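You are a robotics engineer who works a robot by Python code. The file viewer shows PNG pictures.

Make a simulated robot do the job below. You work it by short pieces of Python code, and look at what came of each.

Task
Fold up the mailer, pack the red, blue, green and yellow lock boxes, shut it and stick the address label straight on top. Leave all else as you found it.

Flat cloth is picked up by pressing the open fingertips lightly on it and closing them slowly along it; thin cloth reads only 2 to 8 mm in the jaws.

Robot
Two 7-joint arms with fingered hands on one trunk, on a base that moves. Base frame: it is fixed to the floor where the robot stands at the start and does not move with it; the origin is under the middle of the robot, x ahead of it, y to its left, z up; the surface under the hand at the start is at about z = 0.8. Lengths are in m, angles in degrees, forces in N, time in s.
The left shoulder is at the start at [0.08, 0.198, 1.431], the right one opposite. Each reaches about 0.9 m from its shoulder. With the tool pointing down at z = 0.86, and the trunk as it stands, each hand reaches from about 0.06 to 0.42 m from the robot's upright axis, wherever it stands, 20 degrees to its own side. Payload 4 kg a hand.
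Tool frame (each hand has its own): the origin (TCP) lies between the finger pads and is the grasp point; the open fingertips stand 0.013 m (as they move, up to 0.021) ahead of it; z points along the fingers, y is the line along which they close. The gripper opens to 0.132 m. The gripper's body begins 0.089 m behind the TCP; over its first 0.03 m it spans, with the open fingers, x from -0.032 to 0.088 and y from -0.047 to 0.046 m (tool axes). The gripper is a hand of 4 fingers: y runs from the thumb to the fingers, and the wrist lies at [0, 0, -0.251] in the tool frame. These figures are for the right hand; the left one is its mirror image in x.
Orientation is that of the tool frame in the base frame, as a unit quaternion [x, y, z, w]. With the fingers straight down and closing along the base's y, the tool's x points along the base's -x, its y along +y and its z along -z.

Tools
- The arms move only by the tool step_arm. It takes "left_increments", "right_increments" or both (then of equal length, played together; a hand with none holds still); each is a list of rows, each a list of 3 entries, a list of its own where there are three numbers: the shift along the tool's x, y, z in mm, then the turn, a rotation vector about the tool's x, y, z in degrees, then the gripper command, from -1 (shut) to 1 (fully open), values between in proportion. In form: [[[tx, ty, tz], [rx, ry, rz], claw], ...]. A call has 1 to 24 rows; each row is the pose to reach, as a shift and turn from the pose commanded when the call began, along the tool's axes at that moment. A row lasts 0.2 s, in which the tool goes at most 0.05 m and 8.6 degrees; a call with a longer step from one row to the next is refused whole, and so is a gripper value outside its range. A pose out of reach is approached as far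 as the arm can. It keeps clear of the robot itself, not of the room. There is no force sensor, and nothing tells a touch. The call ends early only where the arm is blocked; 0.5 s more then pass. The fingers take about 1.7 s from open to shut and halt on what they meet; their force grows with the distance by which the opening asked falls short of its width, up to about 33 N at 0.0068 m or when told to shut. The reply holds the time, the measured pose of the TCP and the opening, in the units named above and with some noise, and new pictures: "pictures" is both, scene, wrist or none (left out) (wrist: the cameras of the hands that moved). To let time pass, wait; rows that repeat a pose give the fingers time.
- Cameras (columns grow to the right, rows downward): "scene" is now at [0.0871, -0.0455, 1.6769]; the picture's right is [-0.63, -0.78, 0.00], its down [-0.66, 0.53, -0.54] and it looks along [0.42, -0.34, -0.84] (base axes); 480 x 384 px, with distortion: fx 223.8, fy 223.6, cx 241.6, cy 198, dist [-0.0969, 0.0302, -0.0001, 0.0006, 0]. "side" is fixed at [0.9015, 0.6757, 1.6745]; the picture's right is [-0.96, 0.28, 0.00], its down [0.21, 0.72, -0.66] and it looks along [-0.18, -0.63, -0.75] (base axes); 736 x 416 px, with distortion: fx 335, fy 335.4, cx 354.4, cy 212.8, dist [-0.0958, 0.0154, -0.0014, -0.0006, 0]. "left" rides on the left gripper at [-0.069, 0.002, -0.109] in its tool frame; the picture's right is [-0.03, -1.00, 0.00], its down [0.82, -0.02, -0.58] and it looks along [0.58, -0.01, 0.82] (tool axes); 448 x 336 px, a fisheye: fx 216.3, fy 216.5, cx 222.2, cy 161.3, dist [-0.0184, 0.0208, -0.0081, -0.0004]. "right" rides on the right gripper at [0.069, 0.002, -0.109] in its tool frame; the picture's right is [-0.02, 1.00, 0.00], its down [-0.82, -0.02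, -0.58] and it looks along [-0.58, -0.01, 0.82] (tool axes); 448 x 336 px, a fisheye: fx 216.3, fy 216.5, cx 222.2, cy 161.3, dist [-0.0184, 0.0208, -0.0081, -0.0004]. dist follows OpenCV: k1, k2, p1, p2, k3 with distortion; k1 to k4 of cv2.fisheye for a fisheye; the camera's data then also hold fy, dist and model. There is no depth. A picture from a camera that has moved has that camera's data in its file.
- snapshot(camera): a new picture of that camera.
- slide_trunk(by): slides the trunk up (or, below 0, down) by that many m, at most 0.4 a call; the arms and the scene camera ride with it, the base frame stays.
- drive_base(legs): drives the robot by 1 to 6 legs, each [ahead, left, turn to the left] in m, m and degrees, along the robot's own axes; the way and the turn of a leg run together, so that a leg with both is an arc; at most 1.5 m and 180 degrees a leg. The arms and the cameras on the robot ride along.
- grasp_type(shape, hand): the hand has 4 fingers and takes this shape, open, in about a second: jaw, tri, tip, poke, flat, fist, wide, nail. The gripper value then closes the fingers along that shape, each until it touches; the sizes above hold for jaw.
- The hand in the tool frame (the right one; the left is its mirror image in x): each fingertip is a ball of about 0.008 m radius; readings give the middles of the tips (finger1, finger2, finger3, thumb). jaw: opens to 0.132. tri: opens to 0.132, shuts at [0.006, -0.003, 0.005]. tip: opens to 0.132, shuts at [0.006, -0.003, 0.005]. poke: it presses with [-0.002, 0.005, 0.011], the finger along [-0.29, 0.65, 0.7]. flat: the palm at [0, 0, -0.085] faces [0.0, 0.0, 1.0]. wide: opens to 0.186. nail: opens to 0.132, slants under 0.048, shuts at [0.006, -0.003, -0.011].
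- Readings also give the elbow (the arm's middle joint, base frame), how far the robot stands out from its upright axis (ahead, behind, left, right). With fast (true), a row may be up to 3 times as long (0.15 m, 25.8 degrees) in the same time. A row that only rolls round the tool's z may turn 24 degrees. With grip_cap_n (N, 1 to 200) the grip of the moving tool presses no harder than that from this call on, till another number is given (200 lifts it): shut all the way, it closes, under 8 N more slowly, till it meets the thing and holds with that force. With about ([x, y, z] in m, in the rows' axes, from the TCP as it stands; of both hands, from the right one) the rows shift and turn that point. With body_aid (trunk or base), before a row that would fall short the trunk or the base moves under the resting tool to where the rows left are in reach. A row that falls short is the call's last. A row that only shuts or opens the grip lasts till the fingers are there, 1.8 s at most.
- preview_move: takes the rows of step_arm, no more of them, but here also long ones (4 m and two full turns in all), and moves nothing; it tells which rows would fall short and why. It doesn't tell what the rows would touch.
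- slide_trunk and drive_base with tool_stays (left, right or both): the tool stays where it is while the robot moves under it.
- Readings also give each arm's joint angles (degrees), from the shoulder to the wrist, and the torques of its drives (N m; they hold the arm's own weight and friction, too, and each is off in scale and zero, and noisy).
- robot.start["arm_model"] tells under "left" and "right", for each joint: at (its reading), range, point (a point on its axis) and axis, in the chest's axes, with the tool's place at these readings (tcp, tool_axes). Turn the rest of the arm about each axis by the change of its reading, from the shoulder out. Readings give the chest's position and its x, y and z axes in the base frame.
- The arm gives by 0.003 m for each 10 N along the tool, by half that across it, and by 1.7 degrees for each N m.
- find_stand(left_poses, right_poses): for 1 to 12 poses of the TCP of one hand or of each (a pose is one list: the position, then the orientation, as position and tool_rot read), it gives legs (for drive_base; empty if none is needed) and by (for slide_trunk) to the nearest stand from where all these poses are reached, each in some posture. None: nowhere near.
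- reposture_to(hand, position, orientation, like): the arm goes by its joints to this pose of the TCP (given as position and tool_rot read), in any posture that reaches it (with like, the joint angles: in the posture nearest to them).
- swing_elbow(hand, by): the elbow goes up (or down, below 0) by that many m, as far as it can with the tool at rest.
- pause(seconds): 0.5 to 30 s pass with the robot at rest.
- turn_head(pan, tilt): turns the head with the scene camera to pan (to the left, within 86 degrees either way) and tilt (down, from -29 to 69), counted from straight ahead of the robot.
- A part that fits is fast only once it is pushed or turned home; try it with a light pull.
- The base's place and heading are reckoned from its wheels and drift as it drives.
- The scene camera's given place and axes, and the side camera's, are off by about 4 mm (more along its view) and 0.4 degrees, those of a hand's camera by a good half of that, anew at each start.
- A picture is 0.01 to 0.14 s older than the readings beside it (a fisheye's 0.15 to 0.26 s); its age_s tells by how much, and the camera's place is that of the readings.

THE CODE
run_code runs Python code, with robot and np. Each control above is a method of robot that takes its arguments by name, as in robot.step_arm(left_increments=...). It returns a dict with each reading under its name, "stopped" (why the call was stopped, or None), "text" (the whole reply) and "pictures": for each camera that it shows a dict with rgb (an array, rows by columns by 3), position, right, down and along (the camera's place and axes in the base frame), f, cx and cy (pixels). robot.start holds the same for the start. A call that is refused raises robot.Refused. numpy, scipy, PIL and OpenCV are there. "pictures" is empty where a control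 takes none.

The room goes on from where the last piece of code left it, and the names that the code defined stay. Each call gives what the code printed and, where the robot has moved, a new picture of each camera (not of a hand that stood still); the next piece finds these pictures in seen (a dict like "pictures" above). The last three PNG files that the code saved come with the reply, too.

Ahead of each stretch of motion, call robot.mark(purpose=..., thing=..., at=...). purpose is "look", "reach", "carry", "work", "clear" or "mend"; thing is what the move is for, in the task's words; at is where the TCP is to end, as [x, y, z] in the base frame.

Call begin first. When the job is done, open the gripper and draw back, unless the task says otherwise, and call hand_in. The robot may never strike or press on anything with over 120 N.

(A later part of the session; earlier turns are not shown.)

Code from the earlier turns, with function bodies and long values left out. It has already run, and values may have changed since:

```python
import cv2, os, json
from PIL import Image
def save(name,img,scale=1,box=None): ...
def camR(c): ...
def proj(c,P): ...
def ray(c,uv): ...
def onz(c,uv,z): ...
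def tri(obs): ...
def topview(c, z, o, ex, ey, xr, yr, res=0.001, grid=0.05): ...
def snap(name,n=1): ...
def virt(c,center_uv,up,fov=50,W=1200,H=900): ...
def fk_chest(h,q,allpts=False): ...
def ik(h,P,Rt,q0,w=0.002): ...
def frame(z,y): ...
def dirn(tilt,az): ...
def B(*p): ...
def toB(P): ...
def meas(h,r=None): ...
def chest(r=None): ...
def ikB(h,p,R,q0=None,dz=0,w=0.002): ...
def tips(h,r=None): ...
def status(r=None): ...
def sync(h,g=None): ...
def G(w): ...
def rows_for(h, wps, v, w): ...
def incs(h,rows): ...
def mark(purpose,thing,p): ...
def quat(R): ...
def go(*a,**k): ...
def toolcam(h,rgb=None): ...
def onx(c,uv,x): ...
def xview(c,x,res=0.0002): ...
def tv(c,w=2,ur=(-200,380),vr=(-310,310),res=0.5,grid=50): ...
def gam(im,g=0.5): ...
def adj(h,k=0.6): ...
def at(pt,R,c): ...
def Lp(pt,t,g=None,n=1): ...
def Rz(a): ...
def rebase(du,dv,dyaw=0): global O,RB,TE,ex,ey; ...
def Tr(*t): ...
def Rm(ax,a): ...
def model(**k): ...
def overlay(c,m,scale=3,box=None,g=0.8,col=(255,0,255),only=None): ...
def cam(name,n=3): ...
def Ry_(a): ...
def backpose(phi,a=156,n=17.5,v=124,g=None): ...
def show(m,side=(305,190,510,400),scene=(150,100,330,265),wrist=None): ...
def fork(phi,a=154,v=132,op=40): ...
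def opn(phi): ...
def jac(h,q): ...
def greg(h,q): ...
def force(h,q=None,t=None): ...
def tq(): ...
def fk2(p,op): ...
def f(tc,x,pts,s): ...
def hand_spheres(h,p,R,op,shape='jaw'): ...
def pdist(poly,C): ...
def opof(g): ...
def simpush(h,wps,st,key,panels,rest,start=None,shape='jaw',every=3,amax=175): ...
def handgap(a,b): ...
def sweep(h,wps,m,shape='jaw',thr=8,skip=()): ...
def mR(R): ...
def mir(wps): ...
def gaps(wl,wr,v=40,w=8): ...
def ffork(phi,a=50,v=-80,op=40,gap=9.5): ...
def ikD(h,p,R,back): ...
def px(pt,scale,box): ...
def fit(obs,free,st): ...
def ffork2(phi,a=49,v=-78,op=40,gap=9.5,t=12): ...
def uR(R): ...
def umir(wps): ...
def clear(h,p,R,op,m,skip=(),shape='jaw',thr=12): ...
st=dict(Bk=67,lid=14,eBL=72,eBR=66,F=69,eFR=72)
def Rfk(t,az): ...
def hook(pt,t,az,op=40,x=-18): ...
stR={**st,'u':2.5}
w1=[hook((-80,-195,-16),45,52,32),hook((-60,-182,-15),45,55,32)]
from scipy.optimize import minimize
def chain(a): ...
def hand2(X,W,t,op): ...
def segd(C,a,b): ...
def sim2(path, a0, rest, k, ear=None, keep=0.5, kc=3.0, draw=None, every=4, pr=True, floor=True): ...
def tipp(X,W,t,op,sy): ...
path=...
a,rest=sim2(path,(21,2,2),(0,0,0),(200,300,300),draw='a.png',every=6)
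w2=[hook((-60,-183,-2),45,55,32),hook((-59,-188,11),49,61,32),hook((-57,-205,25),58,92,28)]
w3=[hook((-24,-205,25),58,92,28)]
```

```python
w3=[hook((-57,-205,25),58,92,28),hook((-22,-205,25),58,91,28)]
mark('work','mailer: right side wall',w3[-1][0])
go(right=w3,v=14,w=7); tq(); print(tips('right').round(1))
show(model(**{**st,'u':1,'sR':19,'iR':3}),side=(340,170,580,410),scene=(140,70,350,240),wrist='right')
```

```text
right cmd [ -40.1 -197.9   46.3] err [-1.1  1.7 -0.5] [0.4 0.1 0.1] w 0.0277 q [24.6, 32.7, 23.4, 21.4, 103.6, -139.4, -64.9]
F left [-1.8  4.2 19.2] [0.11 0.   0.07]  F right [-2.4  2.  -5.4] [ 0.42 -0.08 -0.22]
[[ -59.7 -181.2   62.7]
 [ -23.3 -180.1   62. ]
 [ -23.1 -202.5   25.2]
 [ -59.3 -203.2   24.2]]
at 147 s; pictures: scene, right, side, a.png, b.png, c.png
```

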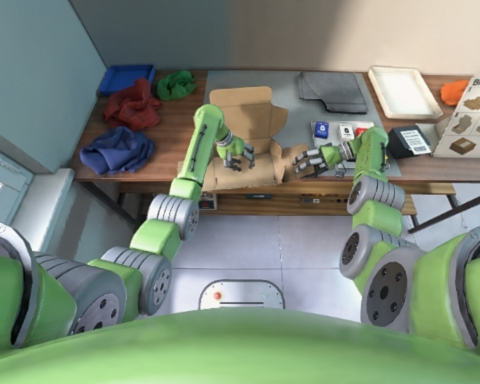

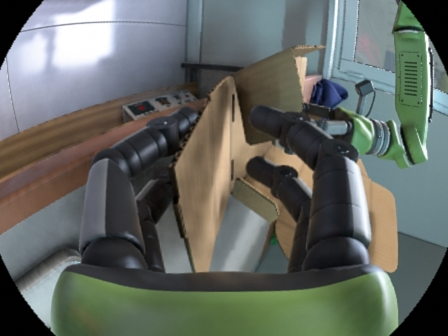

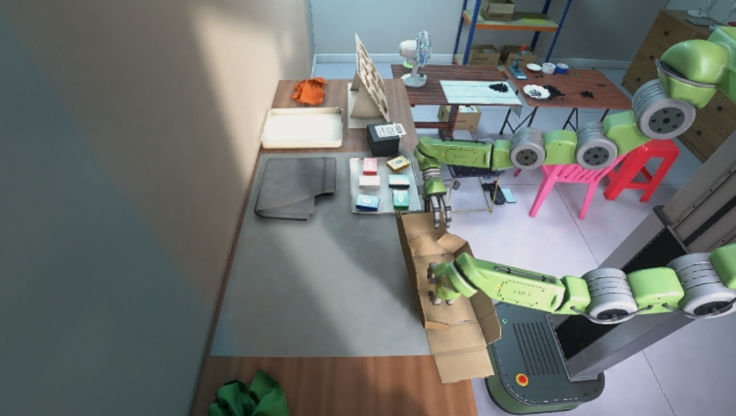

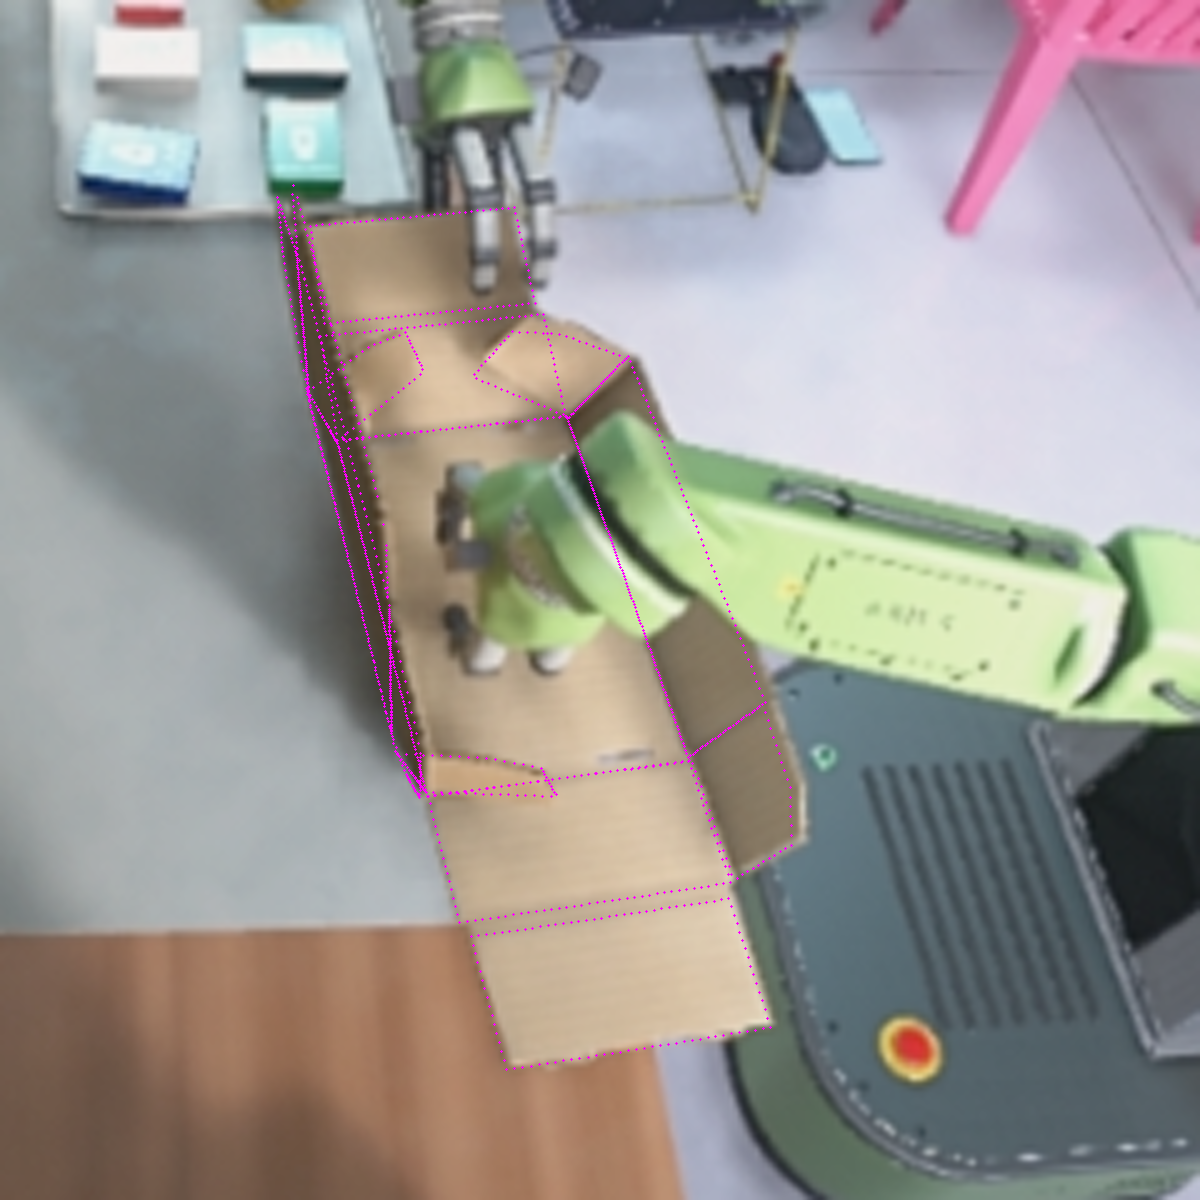

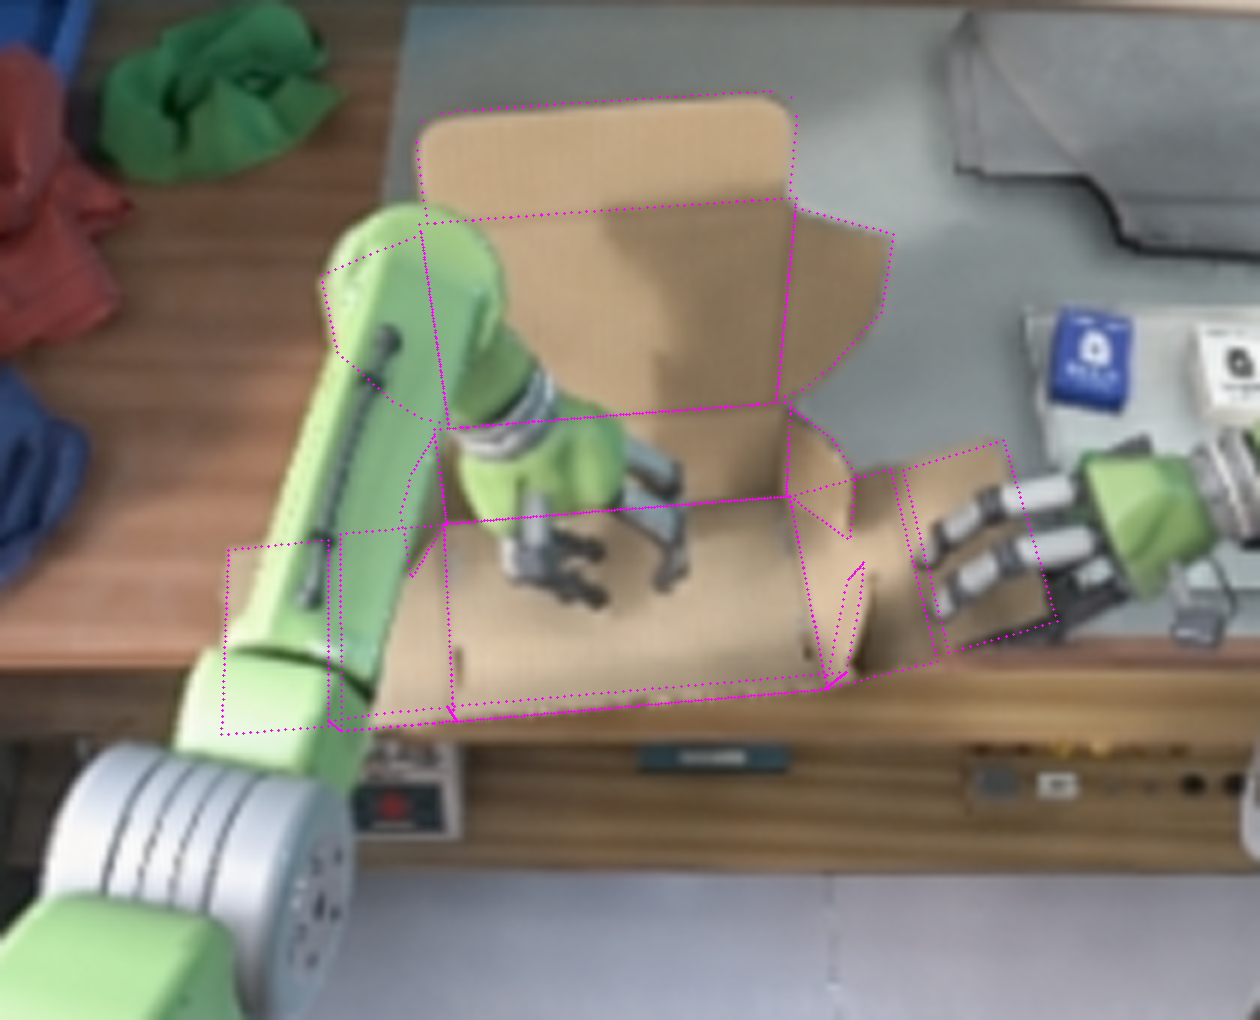

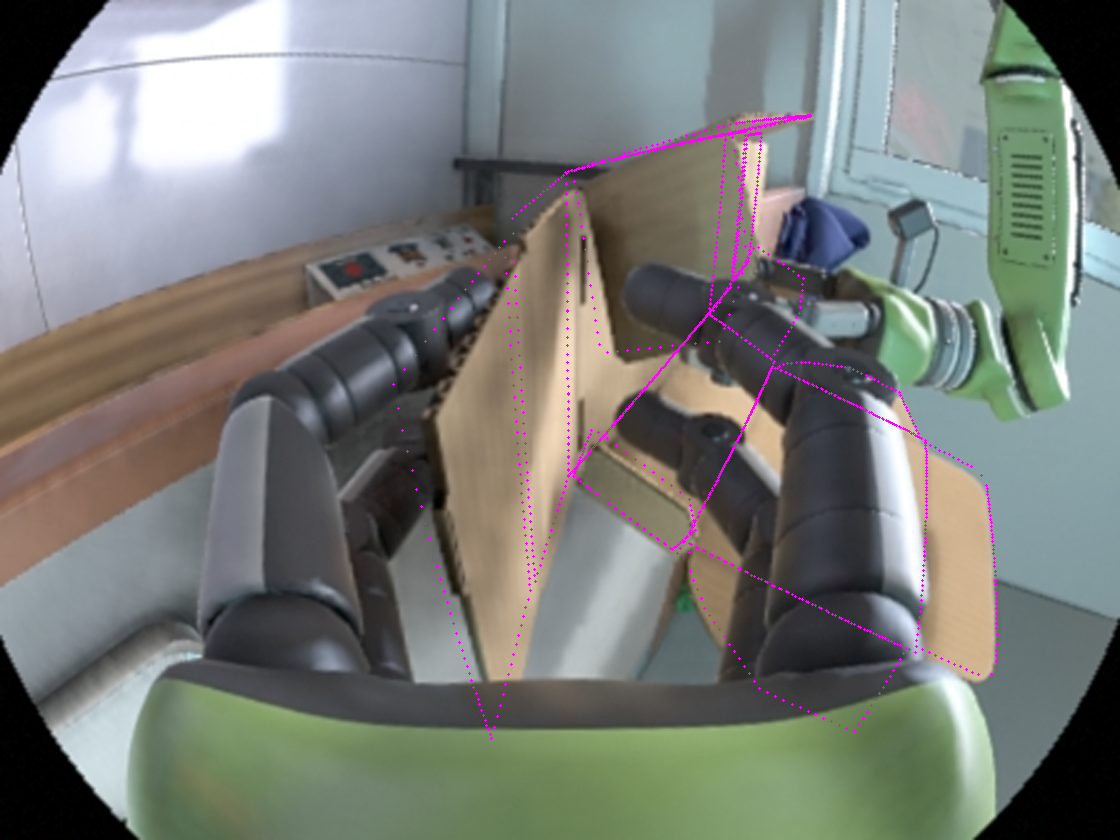

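```python
def W2(h2,u,side='right'):
    X,W,t,op=h2; wp=((u,X,W),Rfk(t,90),G(op))
    return wp if side=='right' else mir([wp])[0]
fk=[tipp(-178,44,40,22,1),tipp(-176,31,15,18,1),tipp(-175,26,-10,16,1),tipp(-175,25,-32,13,1)]
wf=[W2(x,-35) for x in fk]
gaps(None,wf)
sweep('right',wf,model(**{**st,'u':2,'sR':13,'iR':70}),skip=('sR','iR'),thr=3)
mark('work','mailer: right side wall',wf[2][0])
go(right=wf[:3],v=12,w=7); tq(); print(tips('right').round(1))
show(model(**{**st,'u':2,'sR':15,'iR':55}),side=(340,170,580,410),scene=(140,70,350,240),wrist='right')
```

```text
hand gaps [135, 133, 131, 128, 124, 121, 116, 110, 103, 97, 92, 86, 73, 54]
right [ -35. -191.   33.] {'eFR': (2, 'f-1+1_2')}
right [ -35. -190.   34.] {'eFR': (-1, 'f-1+1_2')}
right [ -35. -189.   34.] {'eFR': (-5, 'f+1+1_2')}
right [ -35. -188.   35.] {'eFR': (-8, 'f+1+1_2')}
right [ -35. -187.   36.] {'eFR': (-12, 'f+1+1_2')}
right [ -35. -186.   36.] {'eFR': (-11, 'f+1+1_2')}
right [ -35. -185.   37.] {'eFR': (-11, 'f+1+1_2')}
right cmd [ -35.  -189.9   33.7] err [0.9 1.1 2. ] [ 0.4 -0.3  0.1] w 0.0164 q [-4.6, 5.3, 43.1, 57.8, 39.3, -133.4, -44.6]
F left [ 1.   2.2 18.4] [ 0.29 -0.04 -0.03]  F right [ 1.3 -1.9  1.9] [ 0.32 -0.01 -0.03]
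[[ -52.  -172.    27.4]
 [ -16.5 -173.1   26.8]
 [ -15.8 -209.    32.6]
 [ -51.3 -207.4   32.9]]
at 150 s; pictures: scene, right, side, a.png, b.png, c.png
```

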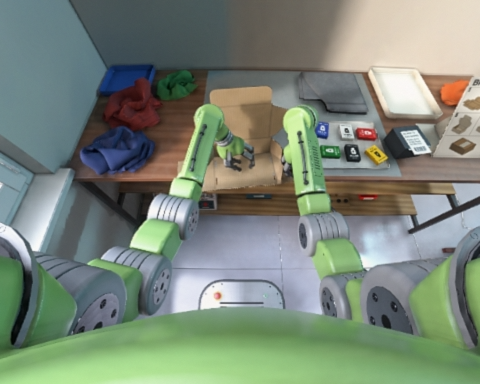

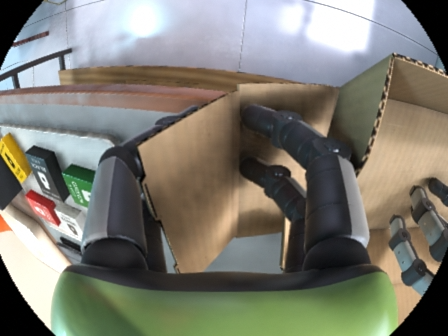

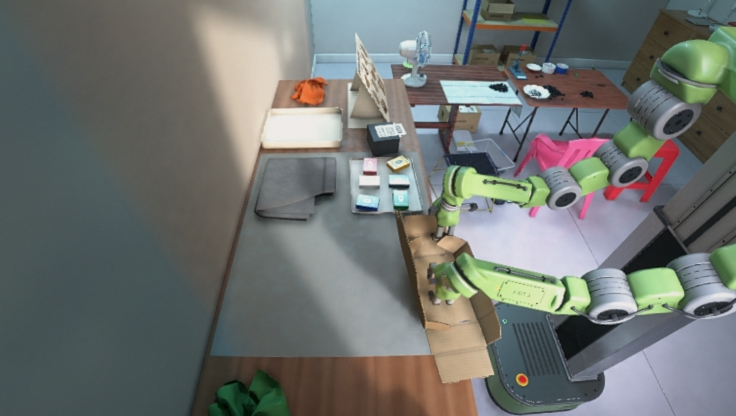

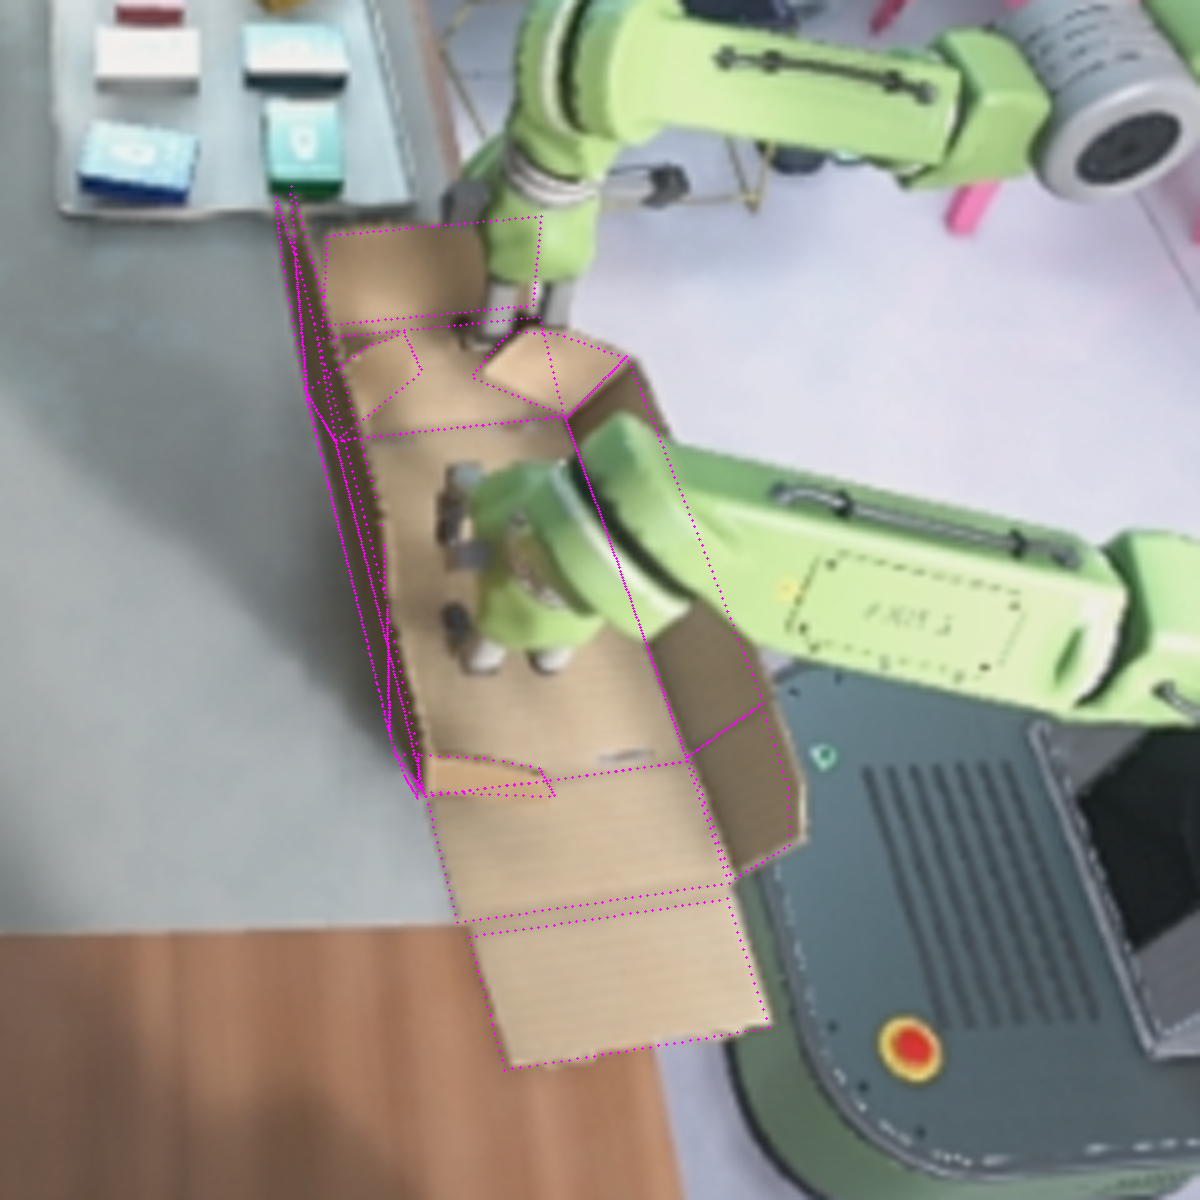

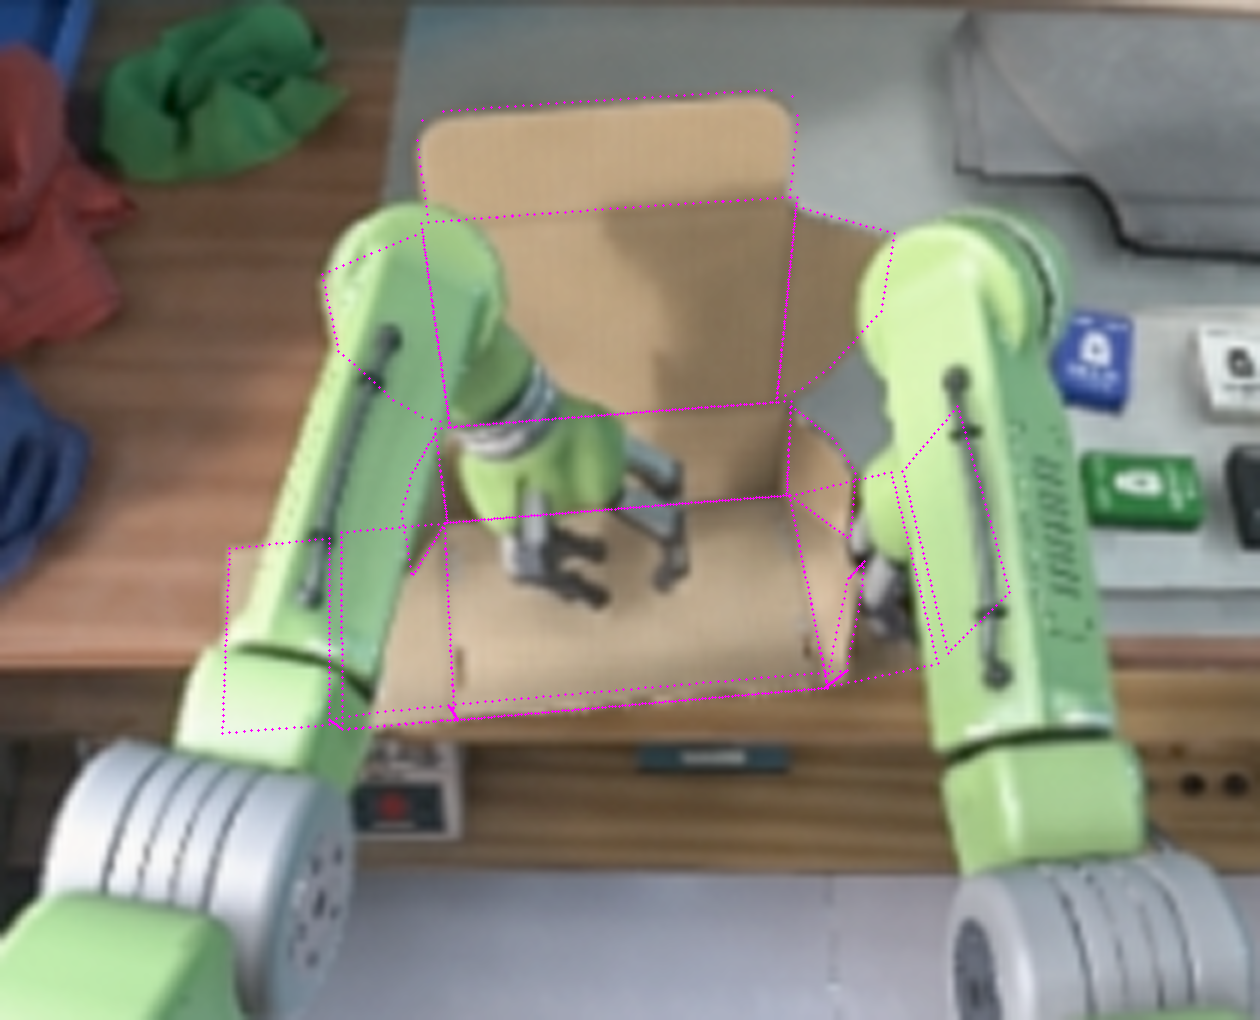

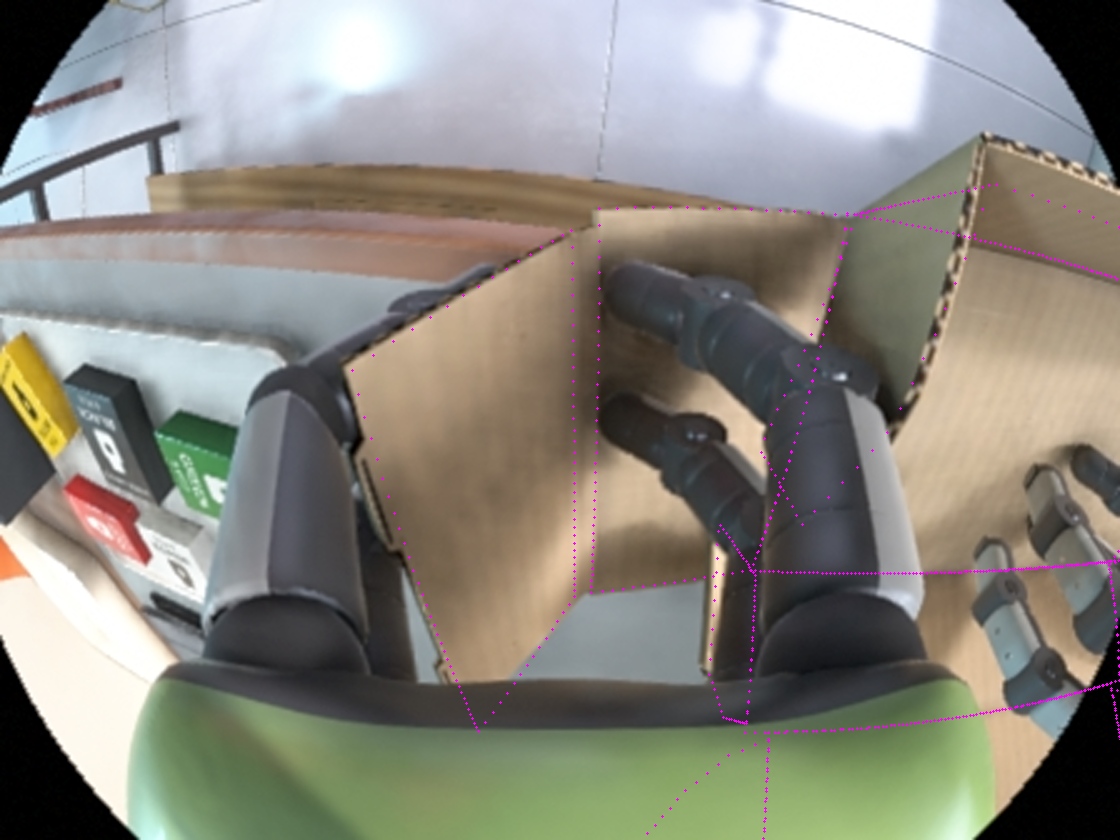

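```python
def pol(psi,s,off=9.25):
    a=np.radians(psi); return (-115.5-s*np.cos(a)-off*np.sin(a),1.5+s*np.sin(a)-off*np.cos(a))
rz=[fk[3],tipp(-203,29,5,22,-1),tipp(-190,23,40,32,-1),tipp(-178,22,55,60,-1),tipp(*pol(42,57),57,92,-1),tipp(*pol(70,56),56,100,-1),tipp(*pol(96,56),55,100,-1)]
a,rest=sim2([fk[2]]+rz,(15,28,27),(10,14,14),(250,300,300),ear=(78,500),draw='a.png',every=10); print(a,rest)
wr=[W2(x,u) for x,u in zip(rz,(-35,-33,-25,-15,-8,-5,-5))]
gaps(None,wr)
sweep('right',wr,model(**{**st,'u':2,'F':65,'sR':13,'iR':70}),skip=('sR','iR'),thr=3)
go(right=wr,preview=True)
```

```text
[-190.   34.  -10.   16.] psi 14 phi 54 (27,27) net [ 1.3 -1.1] {'in0T': 0.3, 'out2': 1.6} low 18
[-188.   35.  -20.   15.] psi 14 phi 64 (33,31) net [ 1.4 -1.4] {'in0T': 0.5, 'out1': 0.4, 'out2': 1.4} low 17
[-185.   37.  -30.   13.] psi 14 phi 74 (38,35) net [ 1.1 -1.7] {'in0T': 1.4, 'out1': 1.5, 'out2': 0.0} low 17
[-185.   37.  -24.   15.] psi 15 phi 68 (35,33) net [ 1.3 -1.3] {'in0T': 0.3, 'out1': 0.3, 'out2': 1.4} low 18
[-185.   36.  -14.   17.] psi 16 phi 60 (31,29) net [ 1.1 -0.8] {'out2': 1.4} low 19
[-185.   36.   -4.   20.] psi 15 phi 52 (27,25) net [ 0.8 -0.5] {'out2': 1.0} low 22
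[-184.   36.    6.   22.] psi 14 phi 46 (24,22) net [ 0.5 -0.2] {'out0T': 0.0, 'out2': 0.6} low 21
[-181.   38.   16.   25.] psi 16 phi 40 (21,19) net [0.3 0.2] {'out0T': 0.4} low 19
[-179.   40.   26.   28.] psi 18 phi 39 (21,19) net [0.5 0.3] {'out0T': 0.5} low 17
[-176.   42.   36.   31.] psi 20 phi 39 (21,18) net [0.4 0.5] {'out0T': 0.6} low 16
[-169.   48.   46.   43.] psi 23 phi 38 (20,18) net [0.5 0.6] {'out0T': 0.8} low 15
[-159.   57.   55.   62.] psi 27 phi 38 (20,18) net [0.4 0.8] {'out0T': 0.9} low 14
[-149.   69.   56.   77.] psi 34 phi 38 (20,18) net [0.7 1. ] {'out0T': 1.2} low 20
[-139.   81.   57.   92.] psi 41 phi 38 (20,18) net [1.1 1.2] {'out0T': 1.6} low 25
[-128.   91.   57.   96.] psi 55 phi 38 (20,18) net [1.8 1.3] {'out0T': 2.2} low 33
[-116.  101.   56.  100.] psi 68 phi 38 (20,18) net [2.5 1. ] {'out0T': 2.7} low 42
[-102.  105.   55.  100.] psi 83 phi 38 (20,18) net [4.  0.5] {'out0T': 4.1} low 47
[-90. 109.  55. 100.] psi 94 phi 38 (20,18) net [ 6.1 -0.4] {'out0T': 6.1, 'out0': 0.1} low 50
[93.94   19.6086 18.1644] [46.97   19.6086 18.1644]
hand gaps [86, 73, 54, 72, 82, 86, 91, 97, 101, 104, 105, 106, 107, 98, 91, 74, 69, 49]
right [ -35. -189.   34.] {'eFR': (-6, 'f+1+1_2')}
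right [ -35. -188.   35.] {'eFR': (-9, 'f+1+1_2')}
right [ -35. -187.   36.] {'eFR': (-12, 'f+1+1_2')}
right [ -35. -186.   36.] {'eFR': (-12, 'f+1+1_2')}
right [ -35. -185.   37.] {'eFR': (-10, 'f+1+1_2')}
right [ -35. -185.   37.] {'eFR': (-11, 'f+1+1_2')}
right [ -34. -185.   37.] {'eFR': (-11, 'f+1+1_2')}
right [ -34. -185.   36.] {'eFR': (-12, 'f+1+1_2')}
right [ -34. -185.   36.] {'eFR': (-10, 'f+1+1_2')}
right [ -34. -185.   36.] {'eFR': (-8, 'f+1+1_2')}
right [ -34. -185.   36.] {'eFR': (-5, 'f+1+1_2')}
right [ -33. -185.   36.] {'eFR': (-1, 'f+1+1_2')}
right [ -33. -185.   36.] {'eFR': (3, 'f+1+1_1')}
right [ -18. -165.   51.] {'eFR': (-4, 'f+1+1_0')}
right [ -15. -160.   56.] {'eFR': (1, 'f+1+1_0')}
right [  -5. -115.  102.] {'eFR': (-1, 'f+1-1_0')}
right [  -5. -107.  104.] {'eFR': (-9, 'f+1-1_0')}
right [ -5. -98. 106.] {'eFR': (-7, 'f+1-1_0')}
right [ -5. -90. 109.] {'eFR': (-5, 'f+1-1_0')}
18 rows; every row is in reach
right fingertips at the last pose, as now bent (base frame): [[0.488, 0.225, 0.92], [0.523, 0.218, 0.919], [0.52, 0.198, 0.891], [0.484, 0.205, 0.892]]
at 150 s; pictures: scene, side, a.png
```

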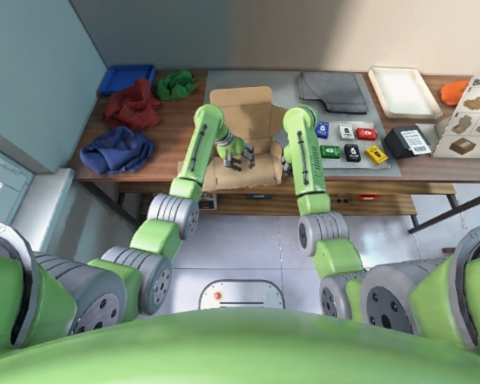

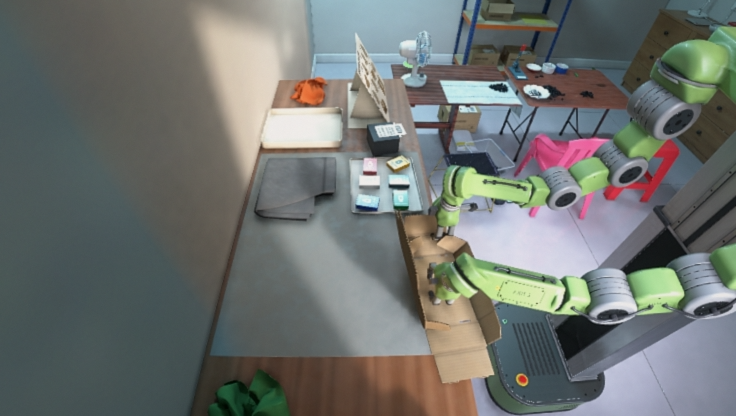

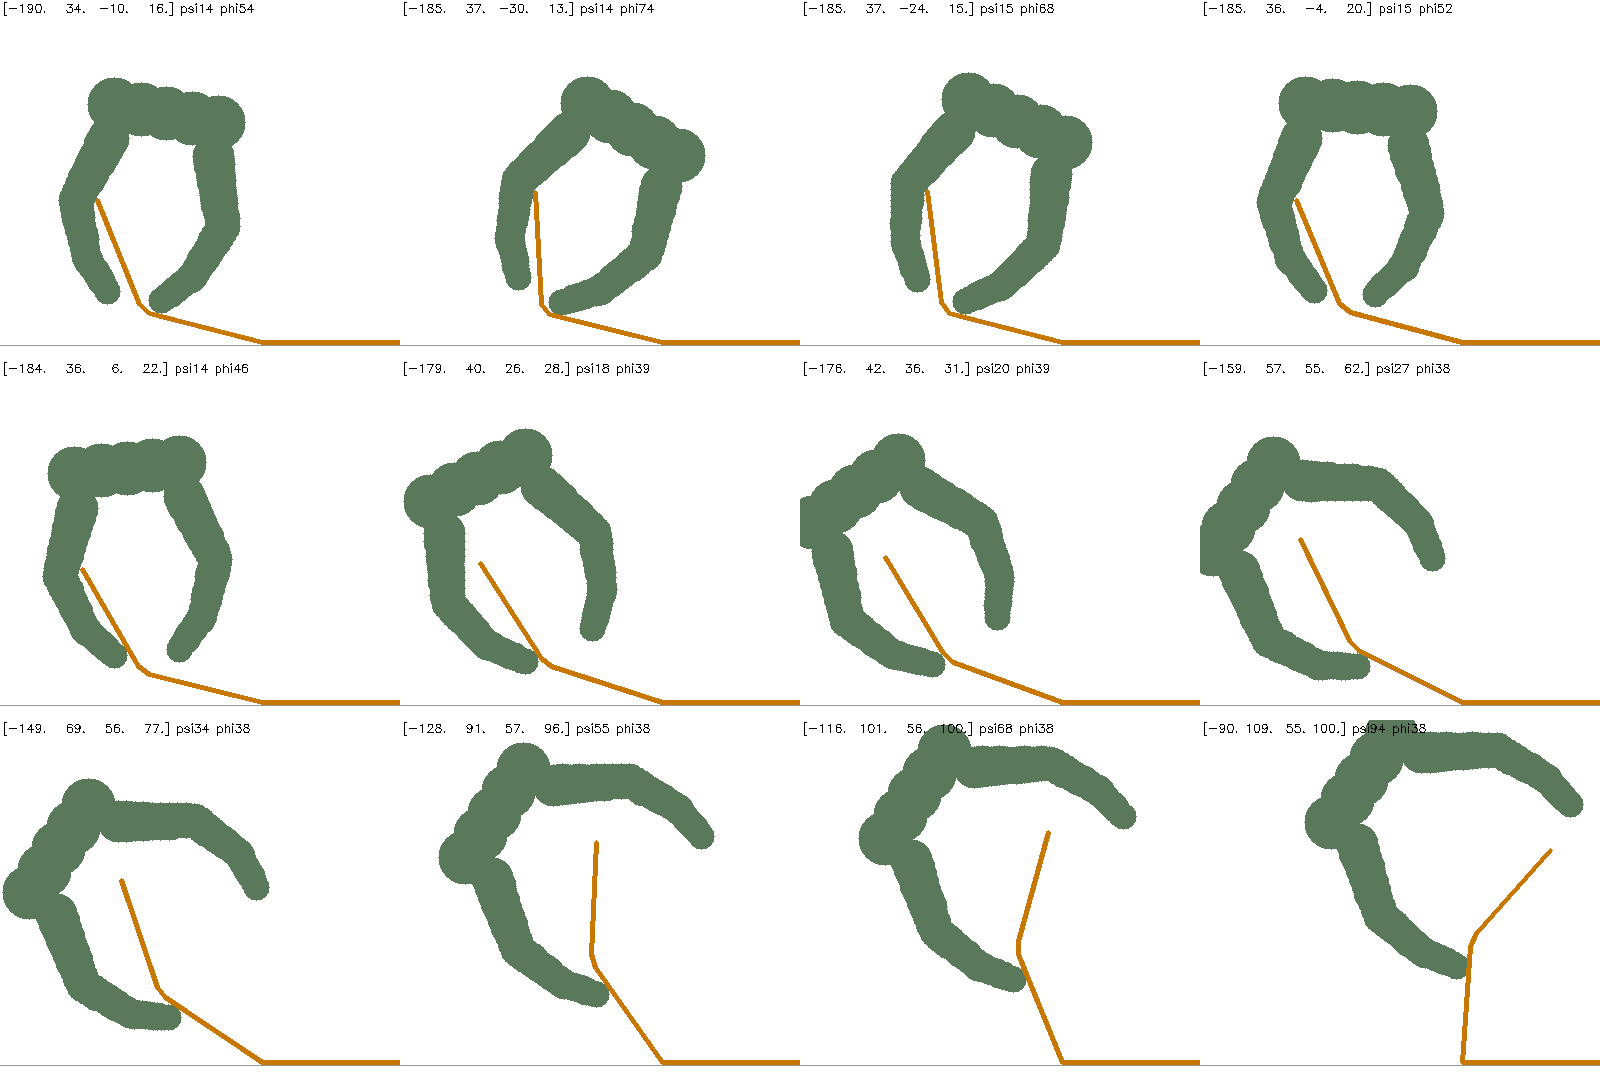

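```python
rz=[fk[3],tipp(-203,29,5,22,-1),tipp(-192,23,42,32,-1),tipp(-181,22,58,66,-1),tipp(*pol(42,57),58,94,-1),tipp(*pol(70,56),56,100,-1),tipp(*pol(96,56),55,100,-1)]
wr=[W2(x,u) for x,u in zip(rz,(-35,-33,-25,-15,-8,-5,-5))]
mark('work','mailer: right side wall',wr[5][0])
go(right=wr[:1],v=12,w=7); tq(); cF=cam('right')
Image.fromarray(overlay(cF,model(**{**st,'u':2,'sR':14,'iR':75}),2.5)).save('d.png')
go(right=wr[1:6],v=14,w=8); tq(); print(tips('right').round(1))
show(model(**{**st,'u':2,'sR':69,'iR':38}),side=(340,170,580,410),scene=(140,70,350,240),wrist='right')
```

```text
right cmd [ -35.  -184.6   36.9] err [-0.1  0.6 -0. ] [0.7 0.2 0.3] w 0.0128 q [-16.1, 9.0, 35.8, 57.0, 17.2, -133.4, -38.3]
F left [-0.2  2.1 19. ] [ 0.15 -0.16  0.11]  F right [ 0.8  1.1 -0.6] [ 0.03  0.02 -0.01]
right cmd [  -5.  -115.1  101.8] err [-0.6 -1.  -0.1] [-0.   0.3 -0.1] w 0.1044 q [14.6, 21.1, 41.4, 27.0, 104.7, -135.4, -51.4]
F left [ 0.1  3.3 19. ] [ 0.23 -0.02 -0.  ]  F right [-1.2 -1.5 -4. ] [ 0.14 -0.06 -0.09]
[[ -23.2  -78.8  147.2]
 [  12.6  -80.1  146. ]
 [  11.9 -147.7   45.3]
 [ -25.4 -147.2   46.5]]
at 157 s; pictures: scene, right, side, a.png, b.png, c.png
```

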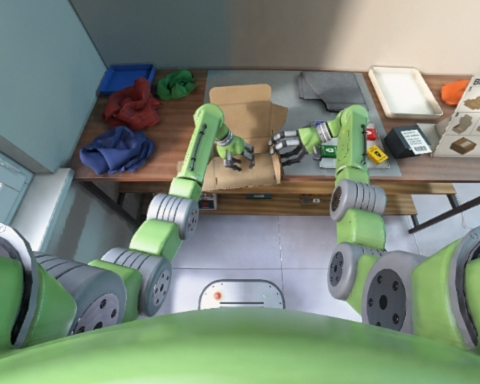

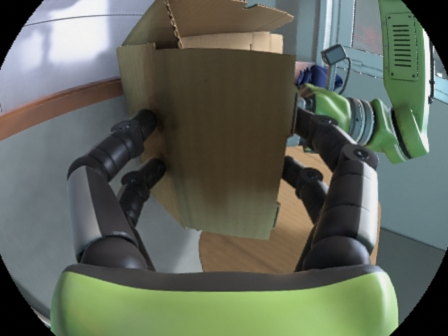

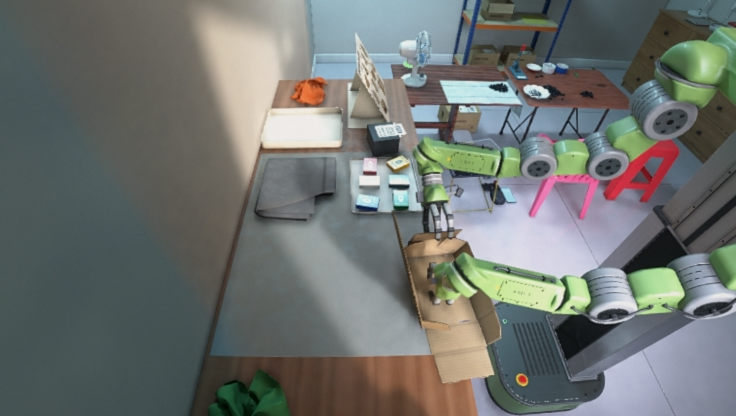

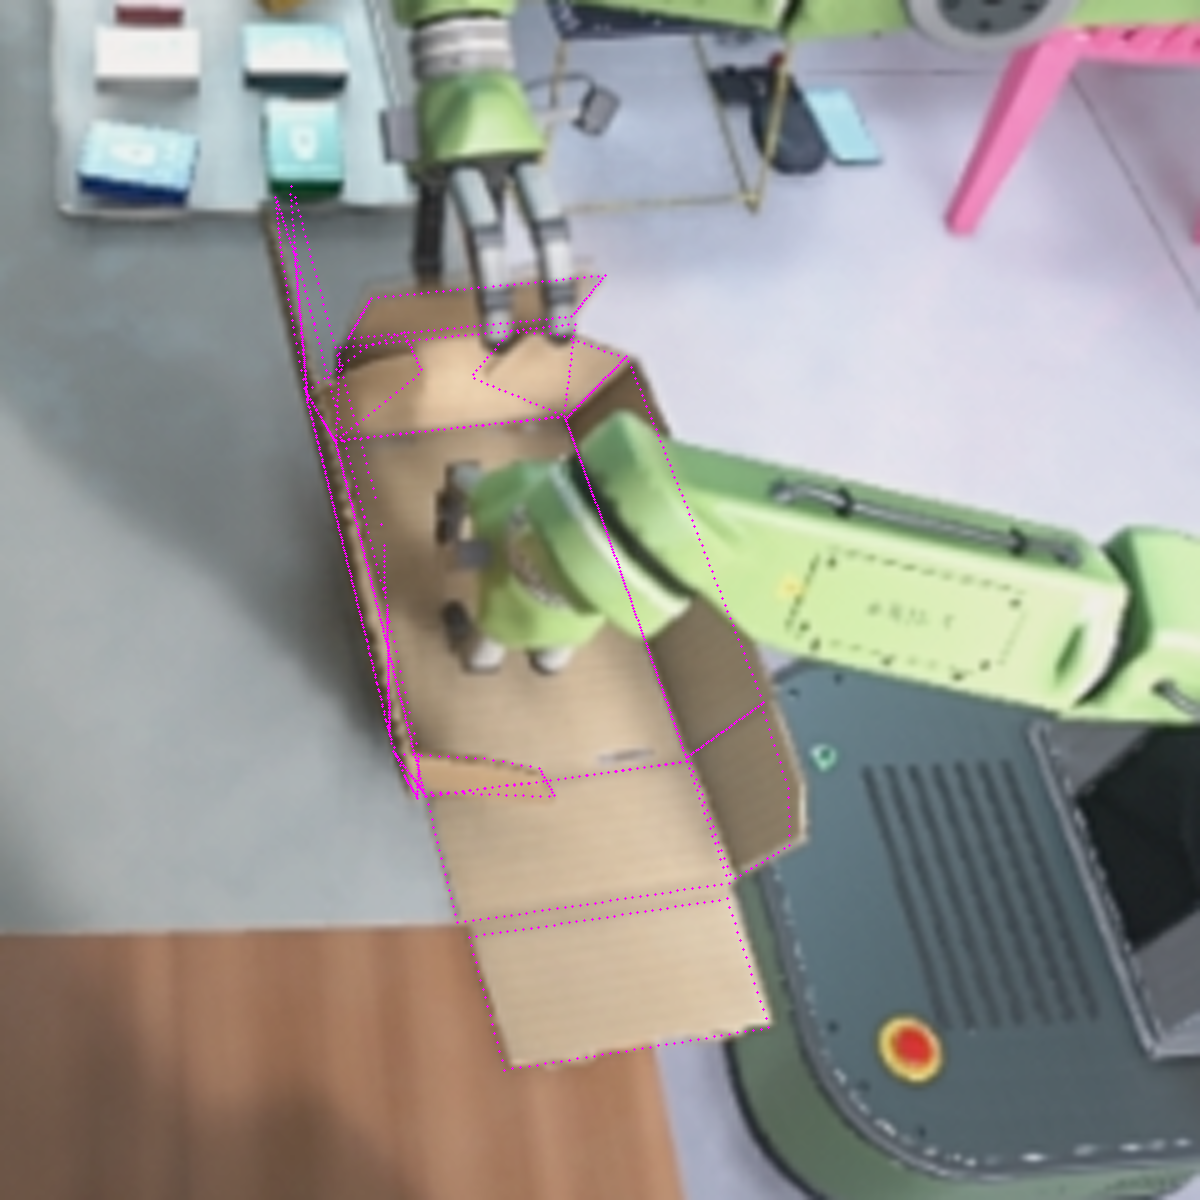

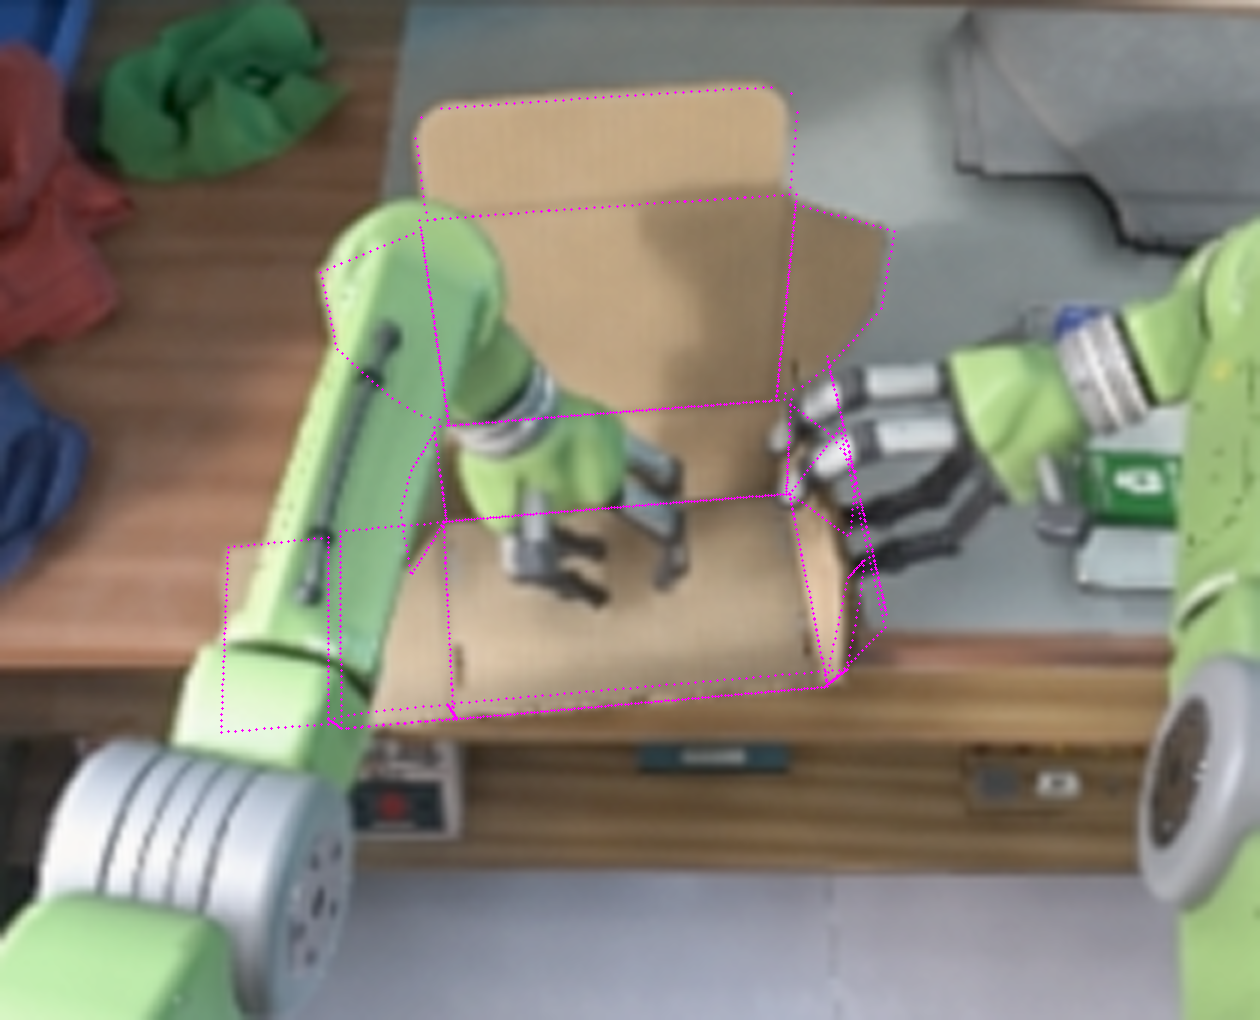

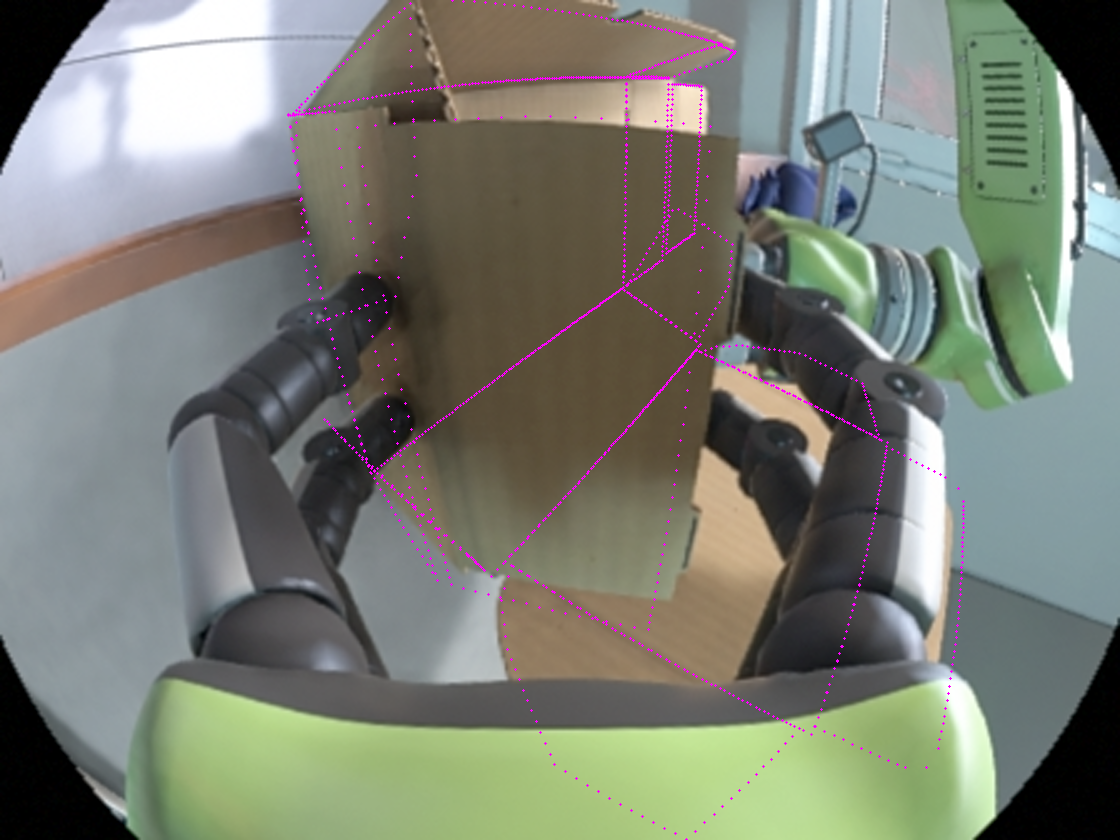

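```python
e=W2(tipp(*pol(95,56),55,100,-1),-5)
mark('work','mailer: right side wall',e[0])
go(right=[e],v=8,w=8); tq(); print(tips('right').round(1))
show(model(**{**st,'u':1,'sR':92,'iR':36,'eFR':92,'eBR':92,'F':65,'Bk':63}),side=(340,170,580,410),scene=(140,70,350,240),wrist='right')
```

```text
right cmd [ -5.  -90.7 108.5] err [ 0.5 -1.3  1.2] [-0.2 -0.1  0.2] w 0.0864 q [11.9, 17.8, 44.8, 29.7, 103.6, -133.8, -49.1]
F left [-0.6  4.2 19.1] [ 0.07 -0.15  0.09]  F right [-1.  -3.2  1. ] [-0.05  0.   -0.05]
[[ -22.9  -58.5  148.2]
 [  13.8  -57.7  148. ]
 [  13.6 -118.9   62.5]
 [ -22.8 -119.7   62.5]]
at 159 s; pictures: scene, right, side, a.png, b.png, c.png
```

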